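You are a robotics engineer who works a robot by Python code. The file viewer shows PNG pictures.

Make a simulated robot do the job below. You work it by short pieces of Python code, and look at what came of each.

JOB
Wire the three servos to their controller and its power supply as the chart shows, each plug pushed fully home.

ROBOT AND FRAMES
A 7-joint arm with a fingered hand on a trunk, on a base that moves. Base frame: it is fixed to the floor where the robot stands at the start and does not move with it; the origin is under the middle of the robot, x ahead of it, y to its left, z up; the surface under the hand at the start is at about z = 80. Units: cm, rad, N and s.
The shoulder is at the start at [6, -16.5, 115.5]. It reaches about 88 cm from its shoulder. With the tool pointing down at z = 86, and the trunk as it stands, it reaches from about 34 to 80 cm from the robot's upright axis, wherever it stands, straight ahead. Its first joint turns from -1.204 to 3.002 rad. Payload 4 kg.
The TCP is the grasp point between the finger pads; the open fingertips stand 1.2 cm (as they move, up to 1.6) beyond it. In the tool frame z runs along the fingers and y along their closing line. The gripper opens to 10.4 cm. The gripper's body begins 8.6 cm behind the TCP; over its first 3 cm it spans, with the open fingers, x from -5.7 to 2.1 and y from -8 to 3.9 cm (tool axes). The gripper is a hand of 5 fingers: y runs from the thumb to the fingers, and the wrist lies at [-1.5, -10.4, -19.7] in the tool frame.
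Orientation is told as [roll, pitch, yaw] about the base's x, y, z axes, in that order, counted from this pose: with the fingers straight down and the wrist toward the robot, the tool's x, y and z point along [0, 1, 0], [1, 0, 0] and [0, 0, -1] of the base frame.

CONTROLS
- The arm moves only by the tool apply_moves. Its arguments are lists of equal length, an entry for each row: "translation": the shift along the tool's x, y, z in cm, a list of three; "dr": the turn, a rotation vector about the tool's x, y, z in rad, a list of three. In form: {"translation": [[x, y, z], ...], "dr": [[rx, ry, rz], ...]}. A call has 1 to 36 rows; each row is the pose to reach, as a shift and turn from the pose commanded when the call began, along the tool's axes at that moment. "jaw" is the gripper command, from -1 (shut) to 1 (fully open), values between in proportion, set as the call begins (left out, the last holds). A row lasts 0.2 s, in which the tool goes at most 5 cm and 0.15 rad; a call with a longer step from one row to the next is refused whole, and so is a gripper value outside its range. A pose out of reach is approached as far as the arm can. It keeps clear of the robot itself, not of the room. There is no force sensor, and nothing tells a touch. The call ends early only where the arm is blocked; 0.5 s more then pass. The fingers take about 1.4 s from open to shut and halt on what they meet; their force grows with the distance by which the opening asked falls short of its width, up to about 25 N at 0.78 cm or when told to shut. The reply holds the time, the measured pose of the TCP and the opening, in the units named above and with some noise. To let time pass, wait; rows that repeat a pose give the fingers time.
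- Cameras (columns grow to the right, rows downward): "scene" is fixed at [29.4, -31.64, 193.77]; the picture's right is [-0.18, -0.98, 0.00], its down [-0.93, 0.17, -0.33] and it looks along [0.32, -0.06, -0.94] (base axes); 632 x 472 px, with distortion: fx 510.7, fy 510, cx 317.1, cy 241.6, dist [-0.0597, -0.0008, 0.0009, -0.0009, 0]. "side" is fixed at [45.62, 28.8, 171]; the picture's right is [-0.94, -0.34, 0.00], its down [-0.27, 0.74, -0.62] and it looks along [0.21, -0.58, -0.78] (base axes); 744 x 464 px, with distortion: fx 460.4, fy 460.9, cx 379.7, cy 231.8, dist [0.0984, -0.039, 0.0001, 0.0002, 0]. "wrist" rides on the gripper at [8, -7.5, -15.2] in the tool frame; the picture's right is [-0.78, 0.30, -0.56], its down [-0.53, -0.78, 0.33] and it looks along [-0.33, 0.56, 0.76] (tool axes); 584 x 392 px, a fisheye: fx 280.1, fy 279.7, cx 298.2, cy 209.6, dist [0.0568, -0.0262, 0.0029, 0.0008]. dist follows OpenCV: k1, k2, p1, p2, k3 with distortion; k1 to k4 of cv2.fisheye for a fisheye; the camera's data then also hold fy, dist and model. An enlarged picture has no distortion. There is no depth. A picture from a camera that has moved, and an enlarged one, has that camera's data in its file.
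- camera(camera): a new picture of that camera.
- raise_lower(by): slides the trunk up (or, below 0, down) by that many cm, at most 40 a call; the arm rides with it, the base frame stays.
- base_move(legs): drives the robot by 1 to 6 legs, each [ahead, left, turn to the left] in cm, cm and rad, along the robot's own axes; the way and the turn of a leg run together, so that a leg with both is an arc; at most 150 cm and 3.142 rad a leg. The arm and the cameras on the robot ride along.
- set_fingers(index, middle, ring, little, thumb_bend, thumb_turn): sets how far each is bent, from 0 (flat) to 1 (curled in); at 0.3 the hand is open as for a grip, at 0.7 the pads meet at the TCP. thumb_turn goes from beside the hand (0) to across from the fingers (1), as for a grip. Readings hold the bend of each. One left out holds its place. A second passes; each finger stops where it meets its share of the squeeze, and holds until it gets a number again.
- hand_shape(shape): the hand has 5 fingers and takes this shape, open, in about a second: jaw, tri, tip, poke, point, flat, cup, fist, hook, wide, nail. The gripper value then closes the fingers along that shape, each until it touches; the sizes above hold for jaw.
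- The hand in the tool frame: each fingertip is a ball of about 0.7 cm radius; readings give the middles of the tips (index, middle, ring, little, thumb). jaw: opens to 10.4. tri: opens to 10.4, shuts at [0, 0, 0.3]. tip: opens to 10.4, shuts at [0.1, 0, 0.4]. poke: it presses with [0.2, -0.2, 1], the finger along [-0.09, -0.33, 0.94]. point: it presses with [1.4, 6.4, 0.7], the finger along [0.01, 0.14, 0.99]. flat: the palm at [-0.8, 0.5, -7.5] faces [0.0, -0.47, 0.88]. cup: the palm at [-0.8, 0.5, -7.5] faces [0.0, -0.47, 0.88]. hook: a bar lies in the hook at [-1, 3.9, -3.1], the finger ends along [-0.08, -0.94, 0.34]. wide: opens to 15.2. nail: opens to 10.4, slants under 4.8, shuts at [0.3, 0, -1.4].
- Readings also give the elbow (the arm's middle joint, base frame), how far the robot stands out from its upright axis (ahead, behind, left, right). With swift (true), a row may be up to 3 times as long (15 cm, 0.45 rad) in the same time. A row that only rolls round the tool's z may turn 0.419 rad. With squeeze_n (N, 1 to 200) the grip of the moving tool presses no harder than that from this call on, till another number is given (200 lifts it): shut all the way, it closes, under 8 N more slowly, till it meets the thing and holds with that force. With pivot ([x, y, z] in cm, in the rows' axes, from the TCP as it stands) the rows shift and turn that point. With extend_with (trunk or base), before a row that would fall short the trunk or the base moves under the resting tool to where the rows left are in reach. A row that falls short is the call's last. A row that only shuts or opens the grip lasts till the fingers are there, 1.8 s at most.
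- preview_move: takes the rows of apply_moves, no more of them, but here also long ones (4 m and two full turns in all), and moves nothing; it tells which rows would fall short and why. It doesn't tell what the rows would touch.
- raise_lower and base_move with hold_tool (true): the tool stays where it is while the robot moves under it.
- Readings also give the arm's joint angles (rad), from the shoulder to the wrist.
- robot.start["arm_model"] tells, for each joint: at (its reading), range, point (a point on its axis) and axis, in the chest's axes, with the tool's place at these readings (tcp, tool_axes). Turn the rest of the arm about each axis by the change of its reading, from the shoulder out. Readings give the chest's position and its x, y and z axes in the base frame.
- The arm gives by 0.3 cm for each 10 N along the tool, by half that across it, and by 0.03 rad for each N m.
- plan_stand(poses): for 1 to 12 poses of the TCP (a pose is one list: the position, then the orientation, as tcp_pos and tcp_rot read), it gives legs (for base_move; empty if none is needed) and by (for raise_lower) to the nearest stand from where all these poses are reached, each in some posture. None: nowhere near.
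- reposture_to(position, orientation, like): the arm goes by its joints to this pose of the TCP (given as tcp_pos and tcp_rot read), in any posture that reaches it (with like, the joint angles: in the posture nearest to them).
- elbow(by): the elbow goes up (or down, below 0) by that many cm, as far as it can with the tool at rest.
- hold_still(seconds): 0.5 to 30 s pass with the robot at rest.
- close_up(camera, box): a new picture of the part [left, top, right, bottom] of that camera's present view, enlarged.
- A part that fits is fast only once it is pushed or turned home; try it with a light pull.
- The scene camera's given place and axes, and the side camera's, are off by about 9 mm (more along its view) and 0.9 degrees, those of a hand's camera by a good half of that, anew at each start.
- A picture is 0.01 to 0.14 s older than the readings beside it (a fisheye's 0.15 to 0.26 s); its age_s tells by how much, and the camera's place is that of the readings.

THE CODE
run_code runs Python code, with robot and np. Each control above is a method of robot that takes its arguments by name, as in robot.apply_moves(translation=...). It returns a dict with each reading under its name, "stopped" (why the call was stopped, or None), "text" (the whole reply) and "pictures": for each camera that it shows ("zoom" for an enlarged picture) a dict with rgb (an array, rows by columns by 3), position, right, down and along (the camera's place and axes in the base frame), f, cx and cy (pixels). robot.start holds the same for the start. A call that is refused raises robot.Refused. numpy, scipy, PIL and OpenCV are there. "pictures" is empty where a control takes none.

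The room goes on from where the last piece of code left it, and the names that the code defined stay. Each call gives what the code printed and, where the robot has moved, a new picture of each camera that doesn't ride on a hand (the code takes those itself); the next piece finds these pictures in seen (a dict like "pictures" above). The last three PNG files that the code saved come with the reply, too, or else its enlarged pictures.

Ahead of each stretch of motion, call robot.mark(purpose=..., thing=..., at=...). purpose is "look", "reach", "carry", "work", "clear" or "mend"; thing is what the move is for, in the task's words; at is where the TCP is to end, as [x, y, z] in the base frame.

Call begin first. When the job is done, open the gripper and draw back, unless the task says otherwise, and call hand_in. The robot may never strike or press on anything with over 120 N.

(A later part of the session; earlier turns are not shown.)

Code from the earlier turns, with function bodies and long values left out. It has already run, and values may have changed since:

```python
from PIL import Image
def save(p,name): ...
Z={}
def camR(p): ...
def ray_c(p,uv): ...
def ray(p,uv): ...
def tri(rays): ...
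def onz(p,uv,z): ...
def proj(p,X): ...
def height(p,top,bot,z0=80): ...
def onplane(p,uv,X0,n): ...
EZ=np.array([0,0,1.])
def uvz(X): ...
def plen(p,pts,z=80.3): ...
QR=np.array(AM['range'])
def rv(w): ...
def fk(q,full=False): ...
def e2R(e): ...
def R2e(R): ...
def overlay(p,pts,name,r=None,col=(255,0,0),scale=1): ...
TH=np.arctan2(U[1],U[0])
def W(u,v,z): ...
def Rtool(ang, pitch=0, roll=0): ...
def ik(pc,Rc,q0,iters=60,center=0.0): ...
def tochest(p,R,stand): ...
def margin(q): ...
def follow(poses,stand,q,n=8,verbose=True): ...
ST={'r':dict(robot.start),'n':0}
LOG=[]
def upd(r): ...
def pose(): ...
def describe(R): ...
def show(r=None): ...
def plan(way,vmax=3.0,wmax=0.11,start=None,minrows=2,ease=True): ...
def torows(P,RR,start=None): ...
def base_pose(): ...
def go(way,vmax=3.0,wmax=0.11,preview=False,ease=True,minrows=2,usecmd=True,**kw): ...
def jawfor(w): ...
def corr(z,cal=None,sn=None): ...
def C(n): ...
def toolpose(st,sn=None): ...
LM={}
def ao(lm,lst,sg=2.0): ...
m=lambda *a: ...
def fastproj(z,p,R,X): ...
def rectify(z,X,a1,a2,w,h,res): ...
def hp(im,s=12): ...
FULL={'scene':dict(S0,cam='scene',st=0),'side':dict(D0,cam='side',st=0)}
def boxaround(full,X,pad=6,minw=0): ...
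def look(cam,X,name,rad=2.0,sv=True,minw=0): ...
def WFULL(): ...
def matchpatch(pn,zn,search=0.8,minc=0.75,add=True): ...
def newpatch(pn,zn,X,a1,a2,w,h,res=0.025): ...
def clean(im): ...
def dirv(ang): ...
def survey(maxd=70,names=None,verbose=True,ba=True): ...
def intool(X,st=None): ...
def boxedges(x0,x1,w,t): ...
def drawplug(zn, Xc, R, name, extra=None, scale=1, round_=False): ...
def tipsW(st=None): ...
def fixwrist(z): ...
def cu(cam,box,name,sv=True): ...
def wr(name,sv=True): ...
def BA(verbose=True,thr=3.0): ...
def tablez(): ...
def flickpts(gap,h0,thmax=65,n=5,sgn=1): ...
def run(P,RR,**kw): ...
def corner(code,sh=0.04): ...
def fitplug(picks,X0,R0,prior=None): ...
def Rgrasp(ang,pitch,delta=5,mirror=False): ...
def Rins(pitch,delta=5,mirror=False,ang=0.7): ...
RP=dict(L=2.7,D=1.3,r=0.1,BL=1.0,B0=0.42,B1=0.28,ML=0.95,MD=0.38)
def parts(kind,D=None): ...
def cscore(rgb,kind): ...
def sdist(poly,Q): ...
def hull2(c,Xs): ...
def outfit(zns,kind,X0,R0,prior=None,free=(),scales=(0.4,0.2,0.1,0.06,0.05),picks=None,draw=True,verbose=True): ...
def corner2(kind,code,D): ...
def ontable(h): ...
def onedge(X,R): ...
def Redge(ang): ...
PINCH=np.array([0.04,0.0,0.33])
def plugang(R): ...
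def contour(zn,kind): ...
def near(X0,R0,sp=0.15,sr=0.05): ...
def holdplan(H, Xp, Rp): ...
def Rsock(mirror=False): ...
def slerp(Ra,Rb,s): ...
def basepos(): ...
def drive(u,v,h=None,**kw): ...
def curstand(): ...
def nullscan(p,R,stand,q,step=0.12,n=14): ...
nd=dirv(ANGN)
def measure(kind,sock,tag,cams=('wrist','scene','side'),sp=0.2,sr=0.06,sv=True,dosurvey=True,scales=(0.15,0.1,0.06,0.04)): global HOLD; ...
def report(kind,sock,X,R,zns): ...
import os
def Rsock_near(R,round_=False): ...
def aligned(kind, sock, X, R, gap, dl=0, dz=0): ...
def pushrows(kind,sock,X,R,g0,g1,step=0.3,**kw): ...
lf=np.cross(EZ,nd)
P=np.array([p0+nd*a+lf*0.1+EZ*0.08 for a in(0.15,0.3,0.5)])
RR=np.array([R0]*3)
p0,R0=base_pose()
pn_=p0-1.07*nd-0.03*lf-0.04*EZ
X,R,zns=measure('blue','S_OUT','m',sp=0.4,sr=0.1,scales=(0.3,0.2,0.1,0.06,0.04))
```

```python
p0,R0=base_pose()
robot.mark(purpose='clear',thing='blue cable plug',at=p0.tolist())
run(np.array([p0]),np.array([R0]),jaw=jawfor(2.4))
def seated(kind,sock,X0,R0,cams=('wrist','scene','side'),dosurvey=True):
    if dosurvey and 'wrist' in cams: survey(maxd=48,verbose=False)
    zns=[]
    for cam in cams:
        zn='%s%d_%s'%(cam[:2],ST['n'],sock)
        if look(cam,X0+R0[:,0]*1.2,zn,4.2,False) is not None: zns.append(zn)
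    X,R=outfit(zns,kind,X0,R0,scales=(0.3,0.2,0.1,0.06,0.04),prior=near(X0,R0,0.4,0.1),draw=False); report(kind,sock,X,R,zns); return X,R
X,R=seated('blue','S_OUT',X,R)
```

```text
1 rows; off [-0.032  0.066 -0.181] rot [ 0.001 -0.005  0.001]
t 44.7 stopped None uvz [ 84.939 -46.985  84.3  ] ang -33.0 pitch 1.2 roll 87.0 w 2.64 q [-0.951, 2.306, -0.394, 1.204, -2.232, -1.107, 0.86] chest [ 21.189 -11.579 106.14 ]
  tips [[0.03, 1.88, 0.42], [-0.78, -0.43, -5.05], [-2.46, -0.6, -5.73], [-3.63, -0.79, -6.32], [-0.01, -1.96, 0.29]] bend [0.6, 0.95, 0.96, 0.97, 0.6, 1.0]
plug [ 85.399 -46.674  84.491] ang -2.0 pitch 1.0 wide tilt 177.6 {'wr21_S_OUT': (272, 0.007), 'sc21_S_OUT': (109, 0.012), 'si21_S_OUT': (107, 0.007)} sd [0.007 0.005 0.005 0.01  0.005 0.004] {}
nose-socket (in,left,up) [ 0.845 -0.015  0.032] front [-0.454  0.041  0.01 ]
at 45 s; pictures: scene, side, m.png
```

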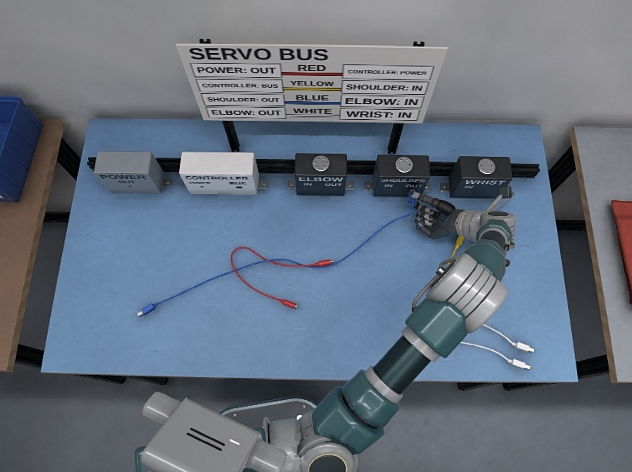

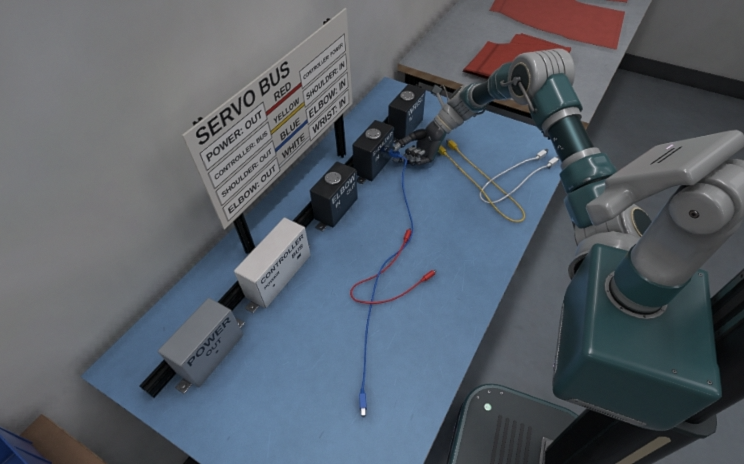

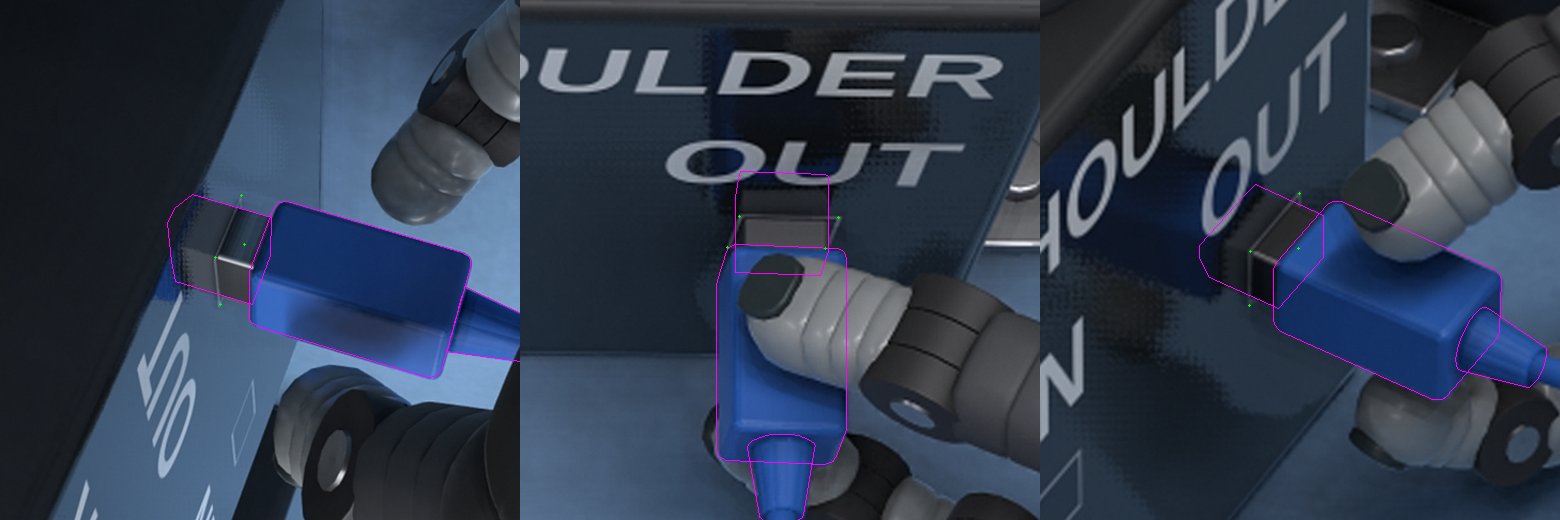

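```python
for s in range(16,22):
    p,Rt=toolpose(s); print(s,uvz(p),describe(Rt),uvz(LOG[s]['chest position']),LOG[s]['joint angles'])
print(intool(X),uvz(base_pose()[0]))
look('wrist',LM['S_OUT']-0.3*nd,'w_e',1.6); look('side',LM['S_OUT']-0.3*nd,'d_e',2); look('scene',LM['S_OUT']-0.3*nd,'s_e',2)
```

```text
16 [ 81.96  -47.267  84.71 ] ang -35.3 pitch -1.1 roll 86.3 [ 21.134 -11.509 106.24 ] [-0.834, 2.307, -0.496, 1.34, -2.232, -1.072, 0.846]
17 [ 83.891 -47.302  84.461] ang -33.0 pitch 0.3 roll 87.7 [ 21.146 -11.516 106.24 ] [-0.923, 2.292, -0.419, 1.23, -2.241, -1.121, 0.853]
18 [ 85.094 -47.245  84.417] ang -33.0 pitch 1.0 roll 86.9 [ 20.96  -11.553 106.18 ] [-0.972, 2.306, -0.384, 1.175, -2.236, -1.121, 0.876]
19 [ 85.236 -47.278  84.409] ang -33.0 pitch 1.0 roll 86.9 [ 20.773 -11.641 106.33 ] [-0.986, 2.309, -0.377, 1.161, -2.234, -1.124, 0.885]
20 [ 85.075 -47.116  84.412] ang -33.0 pitch 1.2 roll 86.9 [ 21.199 -11.628 106.14 ] [-0.953, 2.304, -0.394, 1.201, -2.232, -1.107, 0.862]
21 [ 84.926 -46.958  84.426] ang -33.0 pitch 1.2 roll 86.9 [ 21.189 -11.579 106.14 ] [-0.951, 2.306, -0.394, 1.204, -2.232, -1.107, 0.86]
[ 0.243 -0.085  0.492] [ 84.97  -47.051  84.481]
at 45 s; pictures: w_e.png, d_e.png, s_e.png
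```

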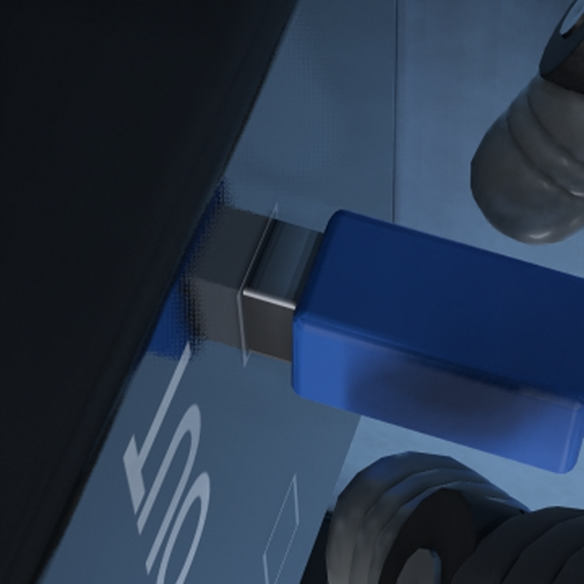

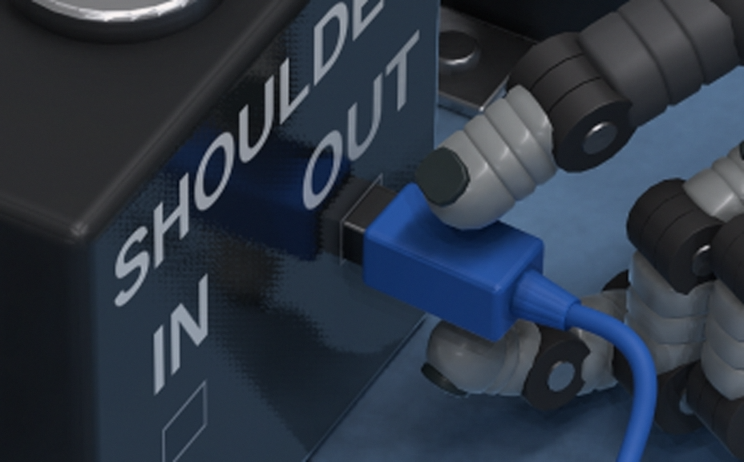

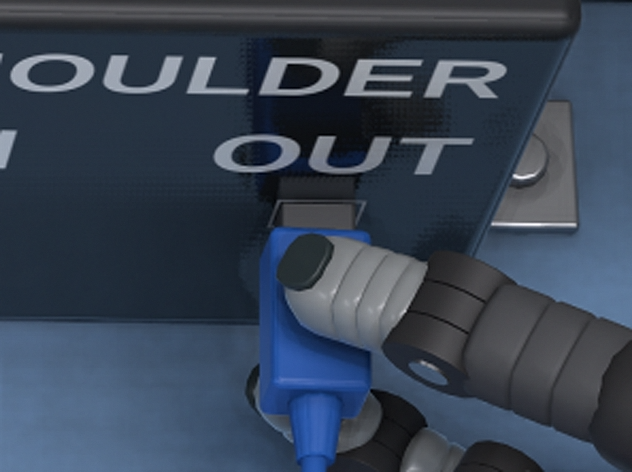

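```python
p0,R0=base_pose()
robot.mark(purpose='work',thing='blue cable plug (light pull to check it)',at=(p0-0.3*nd).tolist())
run(np.array([p0,p0-0.15*nd,p0-0.3*nd]),np.array([R0]*3),jaw=-1)
X,R=seated('blue','S_OUT',X,R)
print(uvz(toolpose(ST['n'])[0]),uvz(toolpose(ST['n'])[0]-base_pose()[0]),intool(X))
```

```text
3 rows; off [0.119 0.049 0.149] rot [ 0.    -0.005 -0.   ]
t 46.4 stopped None uvz [ 84.79  -47.004  84.63 ] ang -33.1 pitch 1.3 roll 86.9 w 0.96 q [-0.935, 2.306, -0.403, 1.218, -2.234, -1.101, 0.857] chest [ 21.101 -11.546 106.28 ]
  tips [[0.11, 0.96, 0.29], [-0.96, -0.4, -5.16], [-2.55, -0.63, -5.95], [-3.65, -0.76, -6.57], [0.09, -1.18, 0.19]] bend [0.68, 0.96, 0.98, 0.99, 0.65, 1.0]
plug [ 85.343 -46.719  84.562] ang -0.8 pitch -0.2 wide tilt 179.1 {'wr22_S_OUT': (145, 0.006), 'sc22_S_OUT': (128, 0.007), 'si22_S_OUT': (96, 0.01)} sd [0.007 0.004 0.005 0.011 0.004 0.004] {}
nose-socket (in,left,up) [ 0.788 -0.003  0.043] front [-0.511  0.026  0.047]
[ 84.798 -46.951  84.546] [0.128 0.102 0.065] [ 0.331 -0.033  0.49 ]
at 46 s; pictures: scene, side, m.png
```

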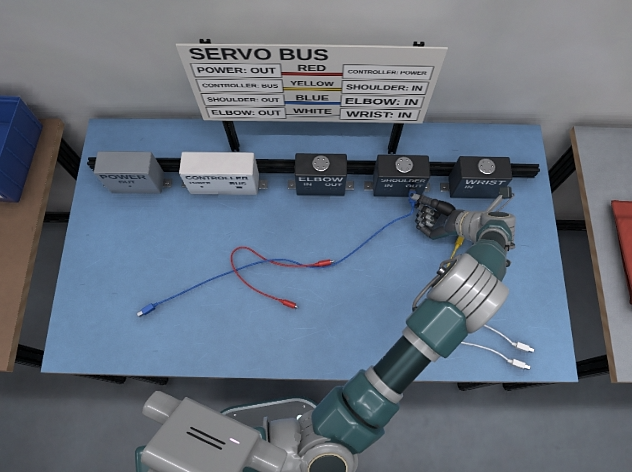

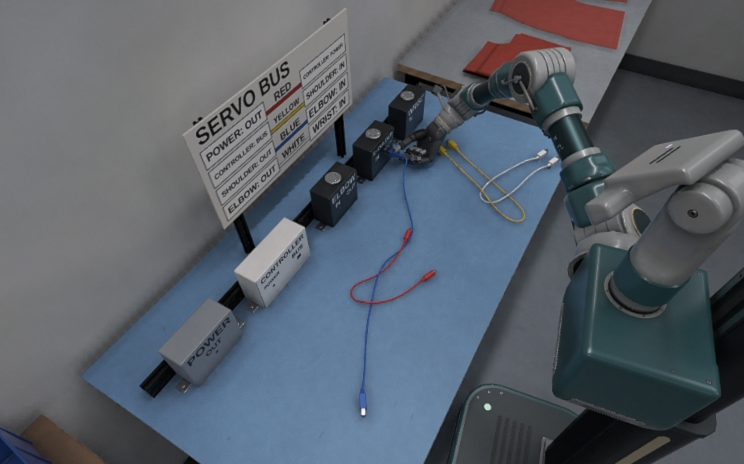

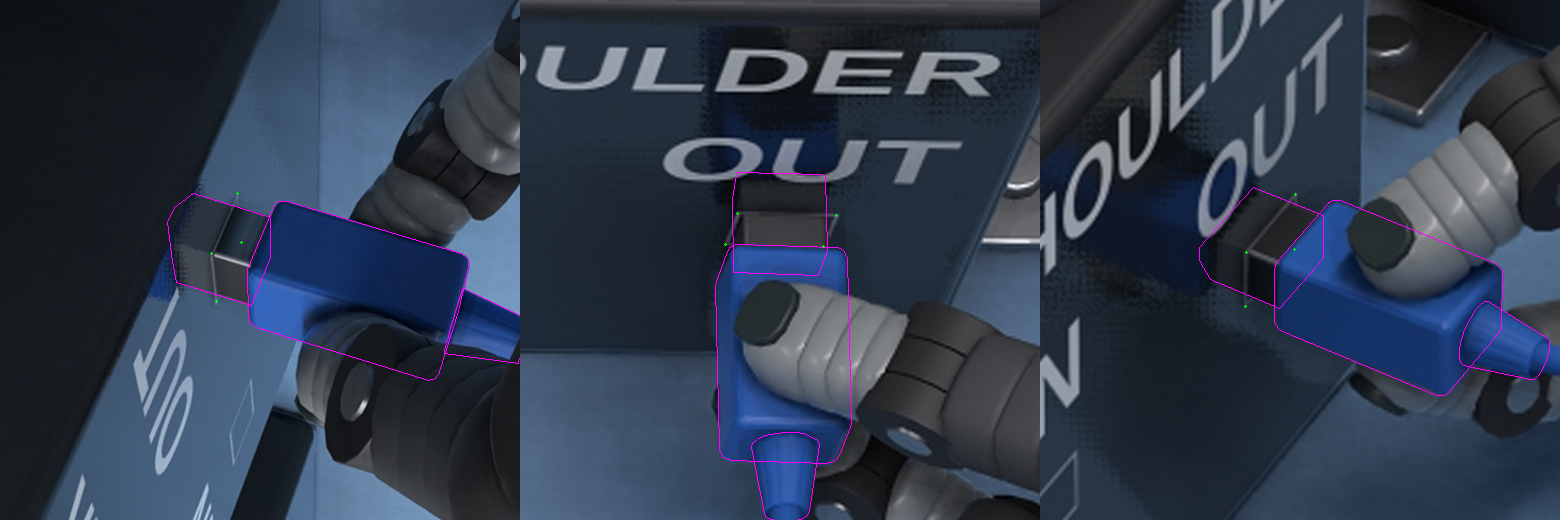

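```python
p0,R0=base_pose()
pneutral=p0+0.3*nd
P=np.array([pneutral+nd*a+lf*(0.2*max(a,0)-0.05)+EZ*0.07*max(a,0) for a in(0.0,0.35,0.7,1.0,1.25,1.4)]); RR=np.array([R0]*len(P))
robot.mark(purpose='work',thing='blue cable plug into SHOULDER OUT',at=(pneutral+0.45*nd).tolist())
run(P,RR)
X,R=seated('blue','S_OUT',X+0.1*nd,R)
print(uvz(toolpose(ST['n'])[0]),uvz(toolpose(ST['n'])[0]-base_pose()[0]),intool(X))
```

```text
6 rows; off [-1.117 -0.522 -0.249] rot [0.005 0.003 0.004]
t 48.0 stopped None uvz [ 85.252 -47.33   84.33 ] ang -32.8 pitch 0.7 roll 87.0 w 0.92 q [-0.991, 2.313, -0.374, 1.155, -2.236, -1.129, 0.894] chest [ 20.624 -11.508 106.32 ]
  tips [[0.11, 0.96, 0.29], [-0.82, -0.23, -5.84], [-2.47, -0.48, -6.5], [-3.76, -0.54, -6.99], [-0.35, -1.06, 0.21]] bend [0.68, 1.0, 1.0, 1.0, 0.65, 1.0]
plug [ 85.459 -46.882  84.419] ang 3.2 pitch 3.1 wide tilt 177.4 {'wr23_S_OUT': (156, 0.008), 'sc23_S_OUT': (116, 0.01), 'si23_S_OUT': (92, 0.008)} sd [0.007 0.004 0.005 0.011 0.004 0.004] {}
nose-socket (in,left,up) [0.887 0.024 0.055] front [-0.41  -0.037 -0.016]
[ 85.278 -47.217  84.428] [-1.09  -0.408 -0.151] [-0.03  -0.011  0.379]
at 48 s; pictures: scene, side, m.png
```

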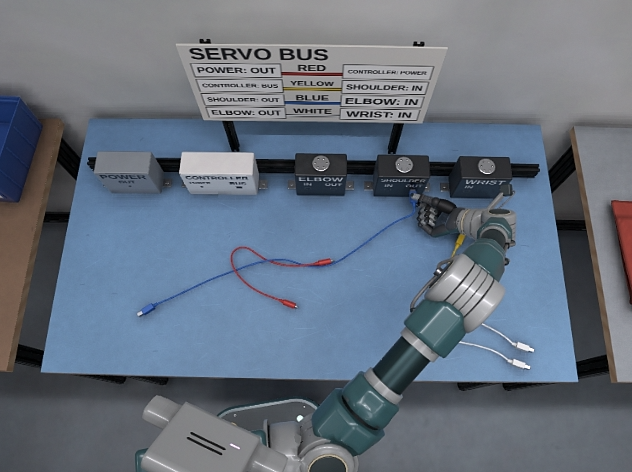

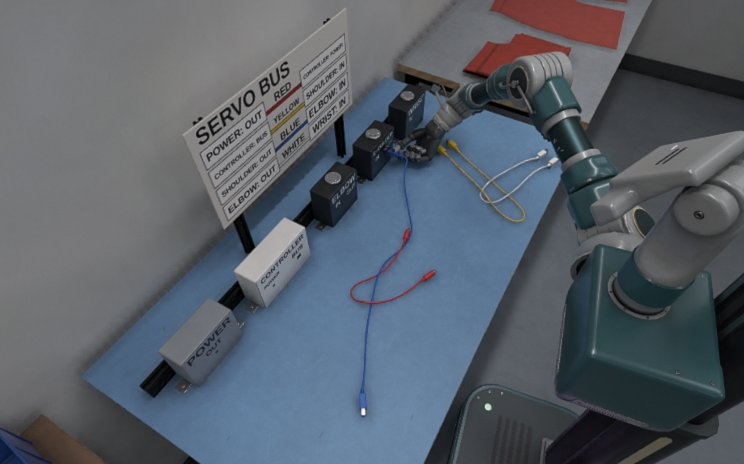

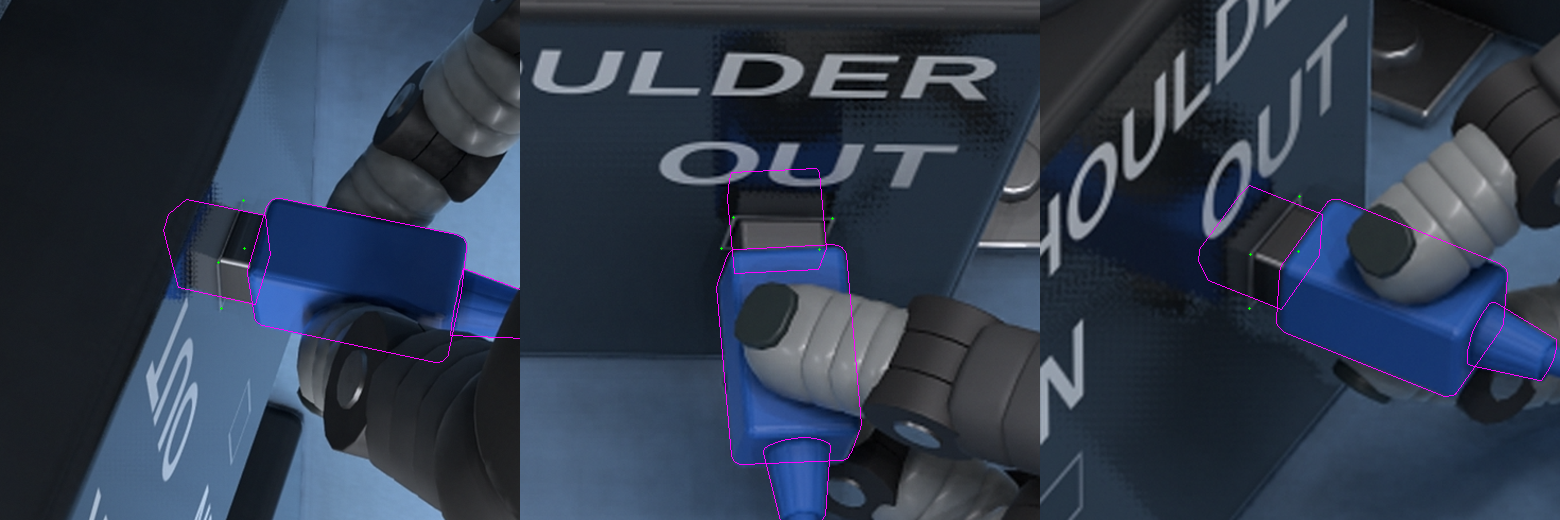

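```python
p0,R0=base_pose(); Xpiv=X.copy()
P=[];RR=[]
for s in(0.25,0.5,0.75,1.0):
    dR=rv(lf*np.radians(3.0*s))@rv(nd*np.radians(1.5*s))
    P.append(p0+s*(0.33*lf+0.3*EZ-0.1*nd)); RR.append(dR@R0)
robot.mark(purpose='work',thing='blue cable plug into SHOULDER OUT',at=(pneutral+0.45*nd).tolist())
run(np.array(P),np.array(RR))
X,R=seated('blue','S_OUT',X+0.15*nd,Rsock())
print(uvz(toolpose(ST['n'])[0]),uvz(toolpose(ST['n'])[0]-base_pose()[0]),intool(X))
```

```text
4 rows; off [-0.573 -0.397 -0.359] rot [-0.002  0.006  0.005]
t 49.1 stopped None uvz [ 85.692 -46.876  84.52 ] ang -32.9 pitch -2.4 roll 85.5 w 0.93 q [-1.0, 2.332, -0.386, 1.134, -2.246, -1.169, 0.963] chest [ 20.977 -11.642 106.23 ]
  tips [[0.07, 1.14, 0.42], [-0.82, -0.23, -5.84], [-2.47, -0.48, -6.5], [-3.76, -0.54, -6.99], [-0.3, -0.99, 0.01]] bend [0.67, 1.0, 1.0, 1.0, 0.66, 1.0]
plug [ 85.849 -46.612  84.483] ang -3.6 pitch 1.7 wide tilt 178.3 {'wr24_S_OUT': (156, 0.01), 'sc24_S_OUT': (92, 0.01), 'si24_S_OUT': (80, 0.011)} sd [0.01  0.005 0.005 0.011 0.004 0.004] {}
nose-socket (in,left,up) [ 1.266 -0.042  0.054] front [-0.03   0.05   0.016]
[ 85.617 -46.917  84.569] [-0.648 -0.437 -0.311] [0.032 0.061 0.386]
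at 49 s; pictures: scene, side, m.png
```

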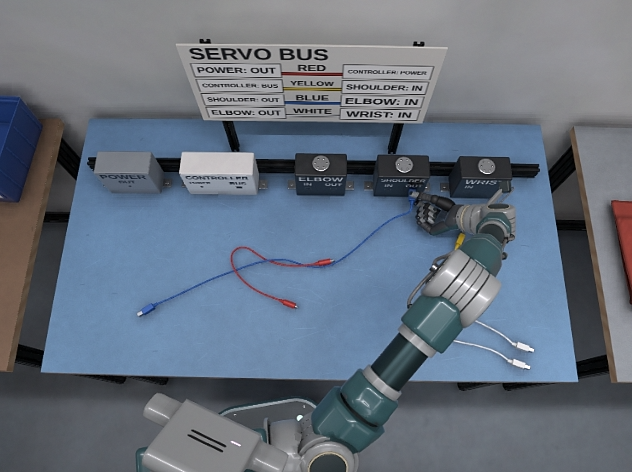

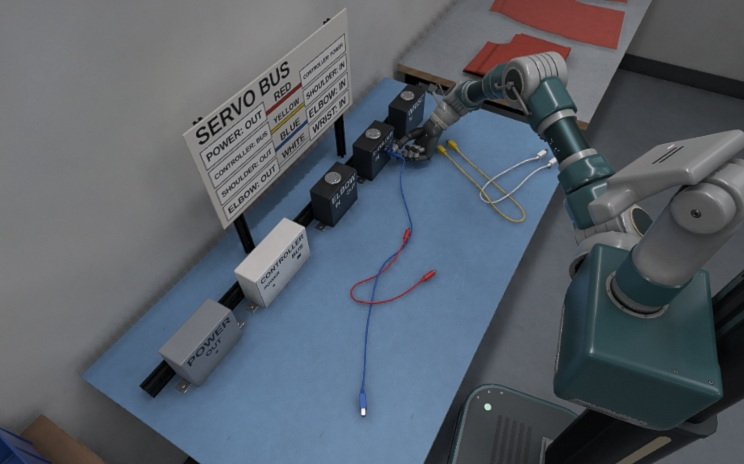

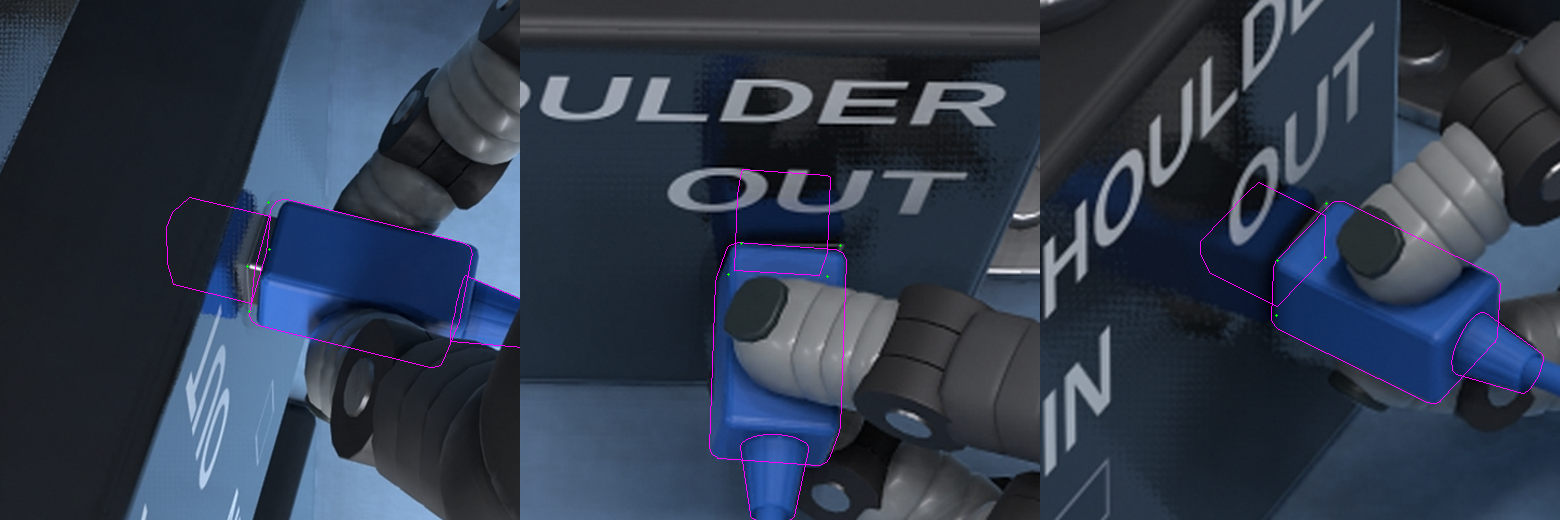

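```python
src_contour=contour
REFL=[None]
def contour(zn,kind):
    Q=src_contour(zn,kind)
    if REFL[0] is not None and len(Q):
        X,R,S=REFL[0]; c=C(zn); k=((X-c['position'])@c['along'])/c['f']
        b=X+parts(kind)[0]@R.T; b=b-2*np.outer((b-S)@nd,nd)
        b=np.vstack([b,b-nd*0.1,b+nd*2])
        Q=Q[sdist(hull2(c,b),Q)*k>0.12]
    return Q
def seated(kind,sock,X0,R0,cams=('wrist','scene','side'),dosurvey=True):
    if dosurvey and 'wrist' in cams: survey(maxd=48,verbose=False)
    zns=[]
    for cam in cams:
        zn='%s%d_%s'%(cam[:2],ST['n'],sock)
        if zn in Z or look(cam,X0+R0[:,0]*1.2,zn,4.2,False) is not None: zns.append(zn)
    REFL[0]=(X0,R0,LM[sock])
    X,R=outfit(zns,kind,X0,R0,scales=(0.25,0.15,0.1,0.06,0.04),prior=near(X0,R0,0.4,0.1),draw=False); REFL[0]=None
    report(kind,sock,X,R,zns); return X,R
X,R=seated('blue','S_OUT',X-0.1*nd,R,dosurvey=False)
p0,R0=base_pose()
P=np.array([p0+s*(-0.2*lf+0.05*EZ+0.1*nd) for s in(0.33,0.66,1.0)]); RR=np.array([R0]*3)
run(P,RR)
X,R=seated('blue','S_OUT',X,Rsock())
print(uvz(toolpose(ST['n'])[0]),uvz(toolpose(ST['n'])[0]-base_pose()[0]),intool(X))
look('wrist',LM['S_OUT']-0.3*nd,'w_e',1.6); save({'rgb':np.array(Image.open('m.png'))},'m.png')
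```

```text
plug [ 85.85  -46.612  84.483] ang -3.6 pitch 1.7 wide tilt 178.3 {'wr24_S_OUT': (152, 0.01), 'sc24_S_OUT': (91, 0.01), 'si24_S_OUT': (79, 0.012)} sd [0.01  0.005 0.005 0.011 0.005 0.004] {}
nose-socket (in,left,up) [ 1.267 -0.041  0.054] front [-0.029  0.05   0.016]
3 rows; off [-0.648 -0.233 -0.379] rot [-0.002  0.006  0.003]
t 49.7 stopped None uvz [ 85.719 -46.912  84.55 ] ang -33.0 pitch -2.5 roll 85.5 w 0.93 q [-0.991, 2.3, -0.337, 1.127, -2.311, -1.141, 0.99] chest [ 20.936 -11.742 106.4  ]
  tips [[0.07, 1.14, 0.42], [-0.82, -0.23, -5.84], [-2.47, -0.48, -6.5], [-3.76, -0.54, -6.99], [-0.3, -0.99, 0.01]] bend [0.67, 1.0, 1.0, 1.0, 0.66, 1.0]
plug [ 85.863 -46.618  84.549] ang -3.3 pitch -0.1 wide tilt 177.1 {'wr25_S_OUT': (132, 0.012), 'sc25_S_OUT': (94, 0.01), 'si25_S_OUT': (77, 0.008)} sd [0.008 0.005 0.005 0.01  0.005 0.004] {}
nose-socket (in,left,up) [ 1.282 -0.037  0.038] front [-0.015  0.049  0.039]
[ 85.706 -46.884  84.621] [-0.661 -0.205 -0.308] [-0.009  0.052  0.313]
at 50 s; pictures: scene, side, w_e.png, m.png
```

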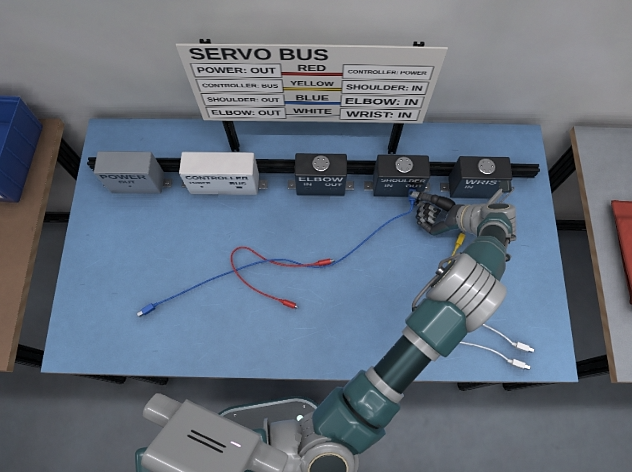

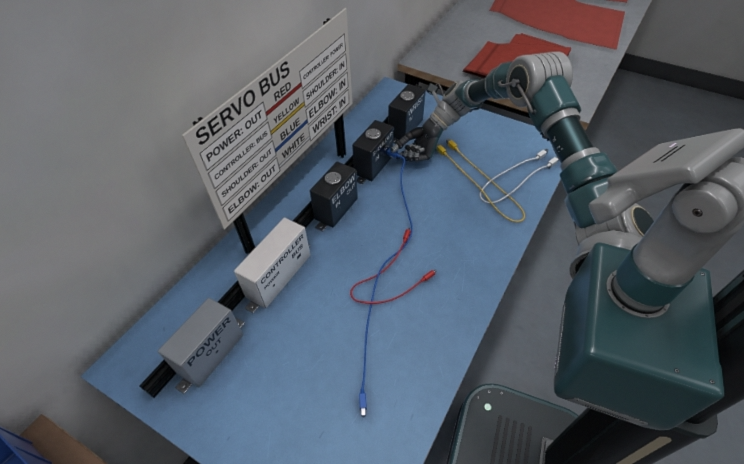

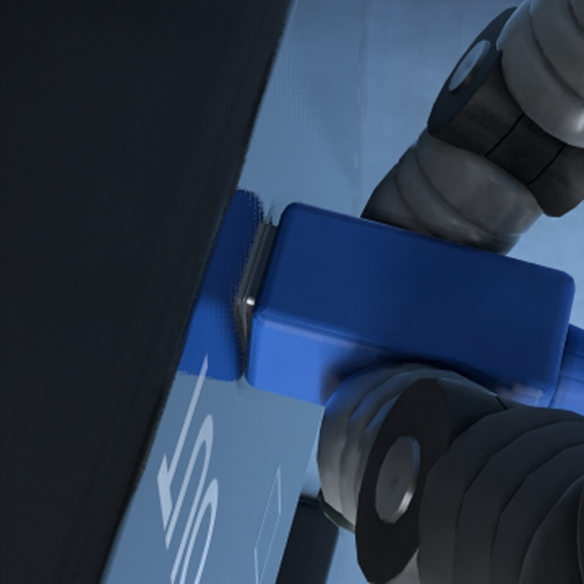

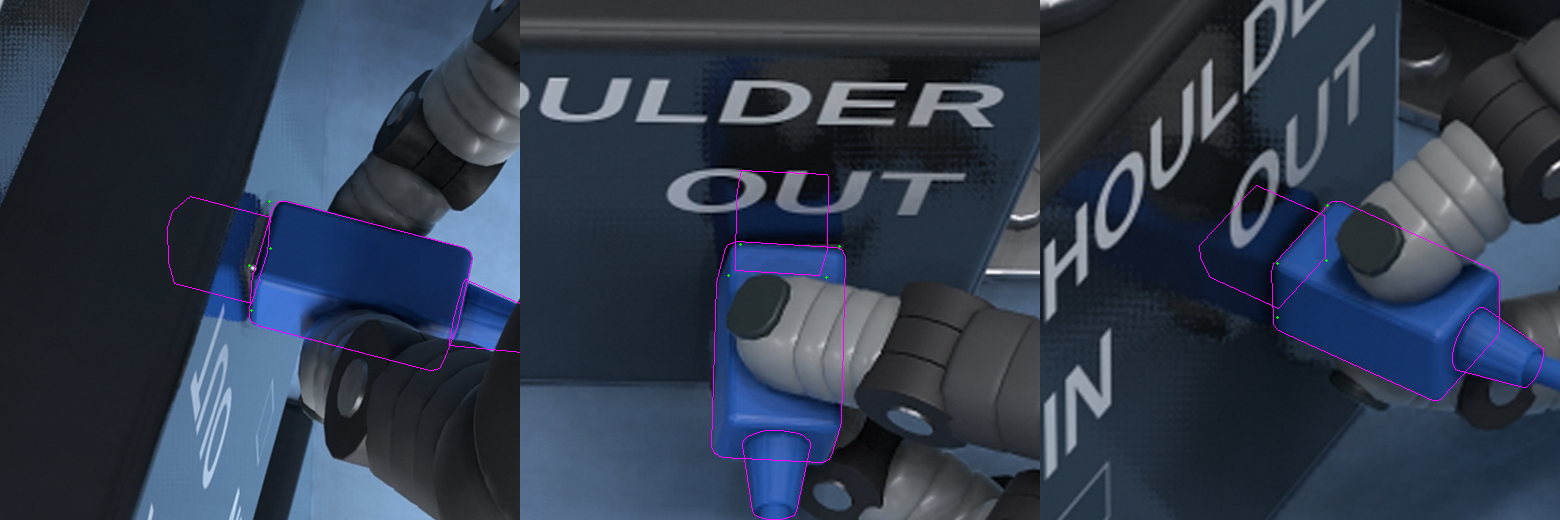

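```python
p0,R0=base_pose(); print(uvz(p0))
pn_=W(85.5,-47.08,84.62)
P=np.array([p0-0.2*lf-0.1*EZ,p0-0.35*lf-0.2*EZ-0.3*nd,pn_,pn_-0.25*nd]); RR=np.array([R0]*len(P))
robot.mark(purpose='work',thing='blue cable plug (light pull to check it)',at=P[-1].tolist())
run(P,RR)
X,R=seated('blue','S_OUT',X,Rsock())
print(uvz(toolpose(ST['n'])[0]),uvz(toolpose(ST['n'])[0]-base_pose()[0]),intool(X))
```

```text
[ 86.367 -46.679  84.929]
4 rows; off [ 0.279  0.153 -0.08 ] rot [-0.003 -0.002 -0.   ]
t 50.9 stopped None uvz [ 85.529 -46.929  84.54 ] ang -33.1 pitch -2.1 roll 85.9 w 0.92 q [-0.963, 2.29, -0.353, 1.157, -2.309, -1.129, 0.967] chest [ 21.226 -11.715 106.33 ]
  tips [[0.05, 0.93, 0.42], [-0.82, -0.23, -5.84], [-2.47, -0.48, -6.5], [-3.76, -0.54, -6.99], [-0.09, -1.07, 0.2]] bend [0.67, 1.0, 1.0, 1.0, 0.66, 1.0]
plug [ 85.89  -46.682  84.562] ang -1.4 pitch -0.5 wide tilt 178.8 {'wr26_S_OUT': (128, 0.006), 'sc26_S_OUT': (96, 0.009), 'si26_S_OUT': (78, 0.007)} sd [0.007 0.004 0.005 0.011 0.004 0.004] {}
nose-socket (in,left,up) [ 1.312 -0.014  0.03 ] front [0.013 0.03  0.042]
[ 85.528 -46.964  84.602] [ 0.278  0.118 -0.018] [0.151 0.008 0.435]
at 51 s; pictures: scene, side, m.png
```

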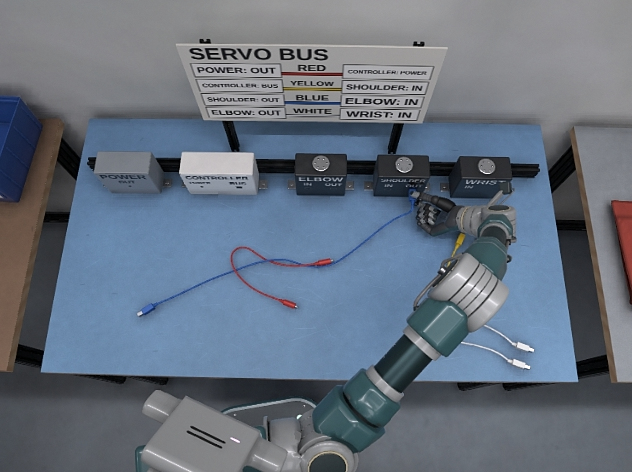

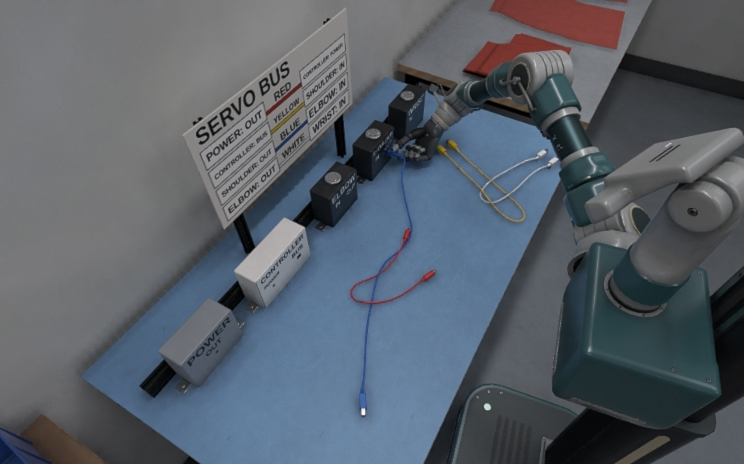

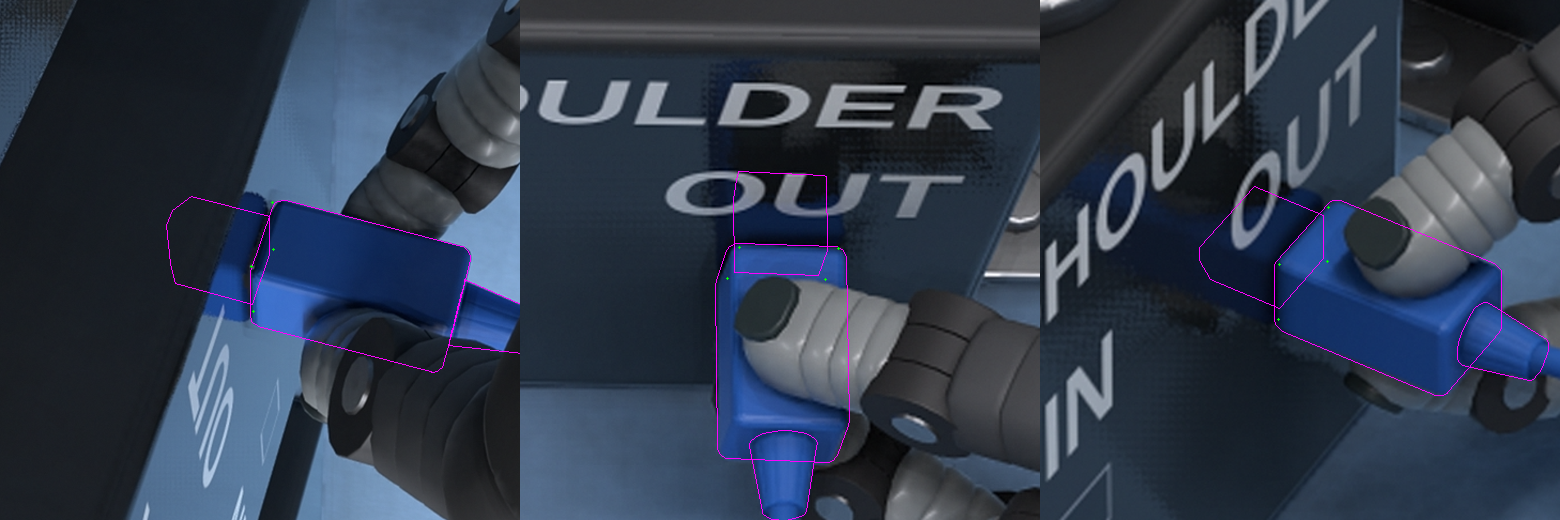

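```python
SEAT={'S_OUT':('blue',X,R)}
look('scene',W(65,-15,80),'s_c',17)
a=onz(corr(FULL['scene']),(287,301),80.55); print(uvz(a))
look('scene',a,'s_r',3.5,False); look('side',a,'d_r',3.5,False)
def Rax(ang): d=dirv(ang); return np.array([d,np.cross(EZ,d),EZ]).T
rprior=lambda X,R: np.array([R[2,1]/0.01])
X,R=outfit(['s_r','d_r'],'red',a,Rax(-115),prior=rprior,free=('L','D','BL','B0','B1'))
save({'rgb':np.array(Image.open('fit.png'))},'fit.png'); print(tablez())
Xr,Rr=outfit(['w_x4','s_red','d_red'],'red',(LM['r1tip']+LM['r1boot'])/2,Rax(-121),prior=rprior,free=('L','D','BL','B0','B1'),draw=False)
```

```text
[ 60.366 -17.783  80.55 ]
plug [ 59.67  -18.345  80.71 ] ang -110.4 pitch 1.1 wide tilt 0.0 {'s_r': (281, 0.005), 'd_r': (230, 0.005)} sd [0.008 0.015 0.027 0.02  0.015 0.007] {'L': np.float64(2.852), 'D': np.float64(1.27), 'BL': np.float64(1.487), 'B0': np.float64(0.456), 'B1': np.float64(0.188)}
80.02345443100873
plug [ 63.735 -19.79   80.689] ang -121.8 pitch 0.3 wide tilt -0.0 {'w_x4': (23, 0.066), 's_red': (126, 0.007), 'd_red': (95, 0.01)} sd [0.009 0.01  0.018 0.013 0.013 0.007] {'L': np.float64(2.824), 'D': np.float64(1.287), 'BL': np.float64(1.111), 'B0': np.float64(0.461), 'B1': np.float64(0.27)}
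at 51 s; pictures: s_c.png, fit.png
```

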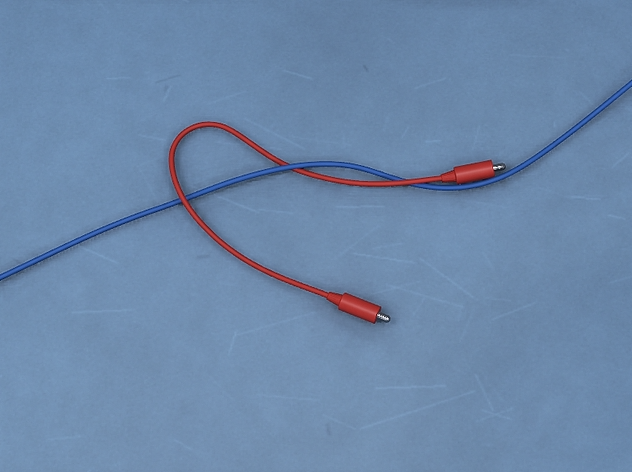

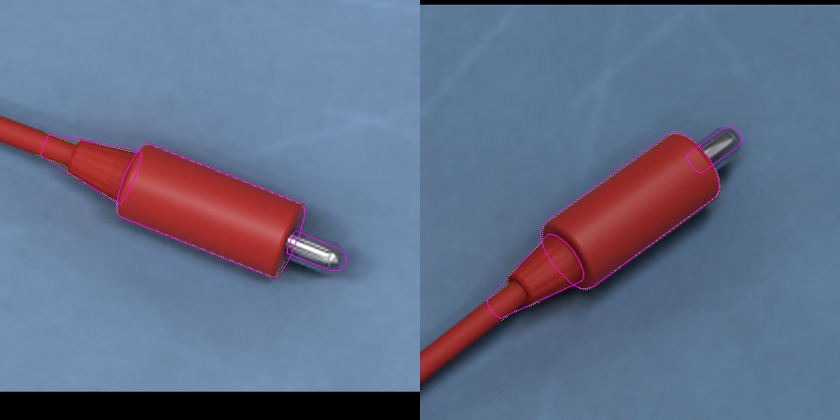

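```python
RP.update(L=2.8,D=1.28,BL=1.0,B0=0.46,B1=0.3,ML=0.92); Xr2,Rr2=X,R
rs=np.random.RandomState(1)
def allik(p,R,stand,n=40):
    pc,Rc=tochest(p,R,stand); out=[]
    for i in range(n):
        q,err=ik(pc,Rc,QR[:,0]+rs.rand(7)*(QR[:,1]-QR[:,0]),iters=50)
        if err<0.05:
            q2,e2=ik(pc,Rc,q,iters=60,center=0.6)
            if e2<0.05: q=q2
            if margin(q).min()>0.08 and not any(np.abs(q-o).max()<0.5 for o in out): out.append(q)
    return sorted(out,key=lambda q:-margin(q).min())
s=curstand(); print(s, ST['r']['joint angles'])
for st_ in[s,(s[0],s[1],116,s[3])]:
  for nm,p,R in[('n15',Xr2,Rgrasp(-110,15,0)),('n25',Xr2,Rgrasp(-110,25,0)),('n35',Xr2,Rgrasp(-110,35,0)),('m25',Xr2,Rgrasp(-110,25,0,True)),('m40',Xr2,Rgrasp(-110,40,0,True)),
     ('ins n25/70',W(85.3,3.6,84.5),rv(nd*np.radians(70))@Rgrasp(0,25,0)),('ins m40/-70',W(85.3,3.6,84.5),rv(nd*np.radians(-70))@Rgrasp(0,40,0,True))]:
    print(round(st_[2]),nm,[(np.round(q,2).tolist(),round(fk(q,True)[2][3][2]+st_[2])) for q in allik(p,R,st_,25)[:3]])
```

```text
(np.float64(21.225921838906636), np.float64(-11.714727572104536), np.float64(106.33), np.float64(0.19823827745415326)) [-0.963, 2.29, -0.353, 1.157, -2.309, -1.129, 0.967]
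106 n15 [([1.58, 0.81, -1.8, 1.82, -0.97, 1.61, 1.59], 106), ([1.46, 0.82, -1.64, 1.82, 2.11, -1.68, -1.5], 104)]
106 n25 [([1.62, 0.7, -1.89, 1.74, -0.92, 1.68, 1.67], 107)]
106 n35 [([1.64, 0.59, -1.98, 1.65, -0.87, 1.75, 1.73], 108), ([1.53, 0.62, -1.83, 1.65, 2.2, -1.82, -1.35], 105)]
106 m25 [([1.98, 0.41, -2.25, 2.34, -1.82, 1.69, -0.88], 118), ([1.92, 0.45, -2.19, 2.34, 1.3, -1.76, 2.24], 116)]
106 m40 [([1.96, 0.23, -2.29, 2.18, 1.5, -1.76, 2.13], 118), ([1.98, 0.21, -2.32, 2.18, -1.63, 1.73, -1.01], 119)]
106 ins n25/70 [([1.39, 0.6, -1.49, 1.58, -1.87, 0.95, 0.02], 101), ([0.69, -0.02, -0.22, 1.58, 0.44, -1.69, 2.53], 82)]
106 ins m40/-70 [([1.52, -0.11, -1.72, 0.95, 0.96, -1.64, -0.89], 104), ([1.6, -0.12, -1.87, 0.95, -2.02, 1.57, 2.3], 107)]
116 n15 [([1.33, 0.77, -1.76, 1.72, -1.16, 1.54, 1.52], 110), ([1.24, 0.78, -1.63, 1.72, 1.93, -1.61, -1.59], 108)]
116 n25 [([1.38, 0.66, -1.85, 1.62, -1.1, 1.61, 1.6], 110), ([1.29, 0.67, -1.73, 1.62, 1.97, -1.68, -1.51], 108)]
116 n35 [([1.41, 0.54, -1.94, 1.51, -1.04, 1.69, 1.66], 110), ([1.32, 0.57, -1.81, 1.51, 2.02, -1.76, -1.44], 108)]
116 m25 [([1.67, 0.39, -2.3, 2.21, -2.08, 1.72, -0.81], 118), ([-0.11, -0.22, -0.36, 2.21, -1.02, -1.79, 0.27], 83), ([-0.07, -0.12, -0.41, 2.21, 2.18, 1.88, -2.81], 82)]
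116 m40 [([1.68, 0.2, -2.36, 2.04, -1.85, 1.76, -0.94], 118), ([1.63, 0.25, -2.3, 2.04, 1.25, -1.83, 2.18], 117), ([-0.07, -0.27, -0.4, 2.04, -1.26, -1.81, 0.19], 83)]
116 ins n25/70 [([1.21, 0.56, -1.5, 1.48, -2.0, 0.81, -0.01], 106), ([0.54, -0.04, -0.19, 1.48, 0.38, -1.48, 2.41], 88)]
116 ins m40/-70 [([1.26, -0.15, -1.56, 0.8, 0.64, -1.57, -0.93], 106), ([1.39, -0.18, -1.88, 0.8, -2.17, 1.47, 2.31], 110)]
at 51 s; pictures: none, as the robot has not moved
```

```python
def world_fk(q,stand):
    Rc=rv([0,0,TH+stand[3]]); o=W(*stand[:3]); p,R,P,A=fk(q,True); return o+Rc@p,Rc@R,o+P@Rc.T
HANDPTS=np.array([[0,0,1.2],[0,6.5,0.5],[0,-6.5,0.5],[-5.8,4,-6],[2.4,4,-7],[-5.8,-3,-12],[8.6,-8.3,-16.3],[-1.5,-10.4,-19.7]])
def jointpath(qa,qb,stand,n=10):
    for t in np.linspace(0,1,n+1):
        p,R,P=world_fk(qa+(qb-qa)*t,stand); H=uvz(p+HANDPTS@R.T)
        print('%.1f tcp'%t,uvz(p).round(0),'hand umax %.0f zmin %.0f'%(H[:,0].max(),H[:,2].min()),'wrist',uvz(P[5]).round(0),'elbow',uvz(P[3]).round(0))
p0,R0=base_pose(); qn=np.array(ST['r']['joint angles'])
Rg=Rgrasp(-110.4,35,0); pg=Xr2-Rg@PINCH; ppre=pg-Rg[:,2]*10
ret=p0-R0[:,2]*3.5-nd*1.5+0.4*EZ; up=W(76,-49,93)
qa=follow([('ret',ret,R0),('up',up,R0)],s,qn)
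pc,Rc=tochest(ppre,Rg,s); qb,err=ik(pc,Rc,np.array([1.64,0.59,-1.98,1.65,-0.87,1.75,1.73]),center=0.5); print(qb,err,uvz(ppre))
jointpath(qa,qb,s)
for way in ([(ret,R0),(up,slerp(R0,Rg,0.15)),(W(66,-32,96),slerp(R0,Rg,0.6)),(ppre,Rg)],):
    st=base_pose(); rows=torows(np.array([w[0] for w in way]),np.array([w[1] for w in way]),st); print(robot.preview_move(**rows)['text'])
    follow([(str(i),a,b) for i,(a,b) in enumerate(way)],s,qn)
```

```text
ret      [-0.89  2.23 -0.45  1.18 -2.34 -1.18  0.93] err 0.00 worst 0.00 margin 0.26 j1 elbow z 118
up       [-0.5   2.36 -0.77  1.48 -2.36 -1.19  0.89] err 0.00 worst 0.00 margin 0.21 j2 elbow z 126
[ 1.818  0.426 -1.997  1.51  -0.653  1.829  1.746] 1.7920633715060977e-14 [ 61.746 -12.761  89.149]
0.0 tcp [ 76. -49.  93.] hand umax 77 zmin 86 wrist [ 65. -64. 105.] elbow [ 47. -48. 126.]
0.1 tcp [ 78. -60.  92.] hand umax 79 zmin 85 wrist [ 59. -68. 101.] elbow [ 41. -54. 123.]
0.2 tcp [ 77. -68.  86.] hand umax 78 zmin 80 wrist [ 56. -69.  95.] elbow [ 38. -57. 118.]
0.3 tcp [ 75. -69.  76.] hand umax 77 zmin 70 wrist [ 57. -66.  88.] elbow [ 36. -59. 112.]
0.4 tcp [ 75. -63.  66.] hand umax 76 zmin 61 wrist [ 60. -60.  82.] elbow [ 38. -60. 105.]
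0.5 tcp [ 76. -51.  60.] hand umax 76 zmin 56 wrist [ 65. -52.  79.] elbow [ 42. -58. 100.]
0.6 tcp [ 75. -36.  59.] hand umax 77 zmin 56 wrist [ 71. -42.  80.] elbow [ 47. -55.  98.]
0.7 tcp [ 73. -24.  63.] hand umax 77 zmin 62 wrist [ 75. -32.  84.] elbow [ 53. -50.  98.]
0.8 tcp [ 69. -16.  70.] hand umax 78 zmin 69 wrist [ 78. -22.  90.] elbow [ 58. -45. 101.]
0.9 tcp [ 65. -12.  79.] hand umax 78 zmin 78 wrist [ 78. -13.  97.] elbow [ 62. -39. 106.]
1.0 tcp [ 62. -13.  89.] hand umax 76 zmin 88 wrist [ 76.  -5. 104.] elbow [ 63. -32. 113.]
would fall short: row 3, 4 (row 3: joint 2, 5 at its end (1 is at the shoulder); short by 16.1 cm and 0.82 rad; another posture of the arm reaches the last pose; with extend_with the robot looks for a place from which the rows are in reach)
fingertips at the last pose, as now bent (base frame): [[57.0, -24.2, 88.8], [60.4, -21.2, 93.4], [61.5, -19.8, 93.0], [62.2, -18.7, 92.7], [59.0, -25.1, 88.9]]
0        [-0.89  2.23 -0.45  1.18 -2.34 -1.18  0.93] err 0.00 worst 0.00 margin 0.26 j1 elbow z 118
1        [-0.43  2.53 -0.79  1.63 -2.46 -0.96  1.21] err 0.00 worst 0.00 margin 0.04 j2 elbow z 130
2        [-0.24  2.57 -0.28  1.95 -2.86 -1.09  3.  ] err 32.42 worst 32.42 margin 0.00 j2 elbow z 133
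3        [-0.55  2.57 -0.02  1.9  -2.77 -1.14  3.  ] err 47.72 worst 47.72 margin 0.00 j2 elbow z 130
at 51 s; pictures: scene, side
```

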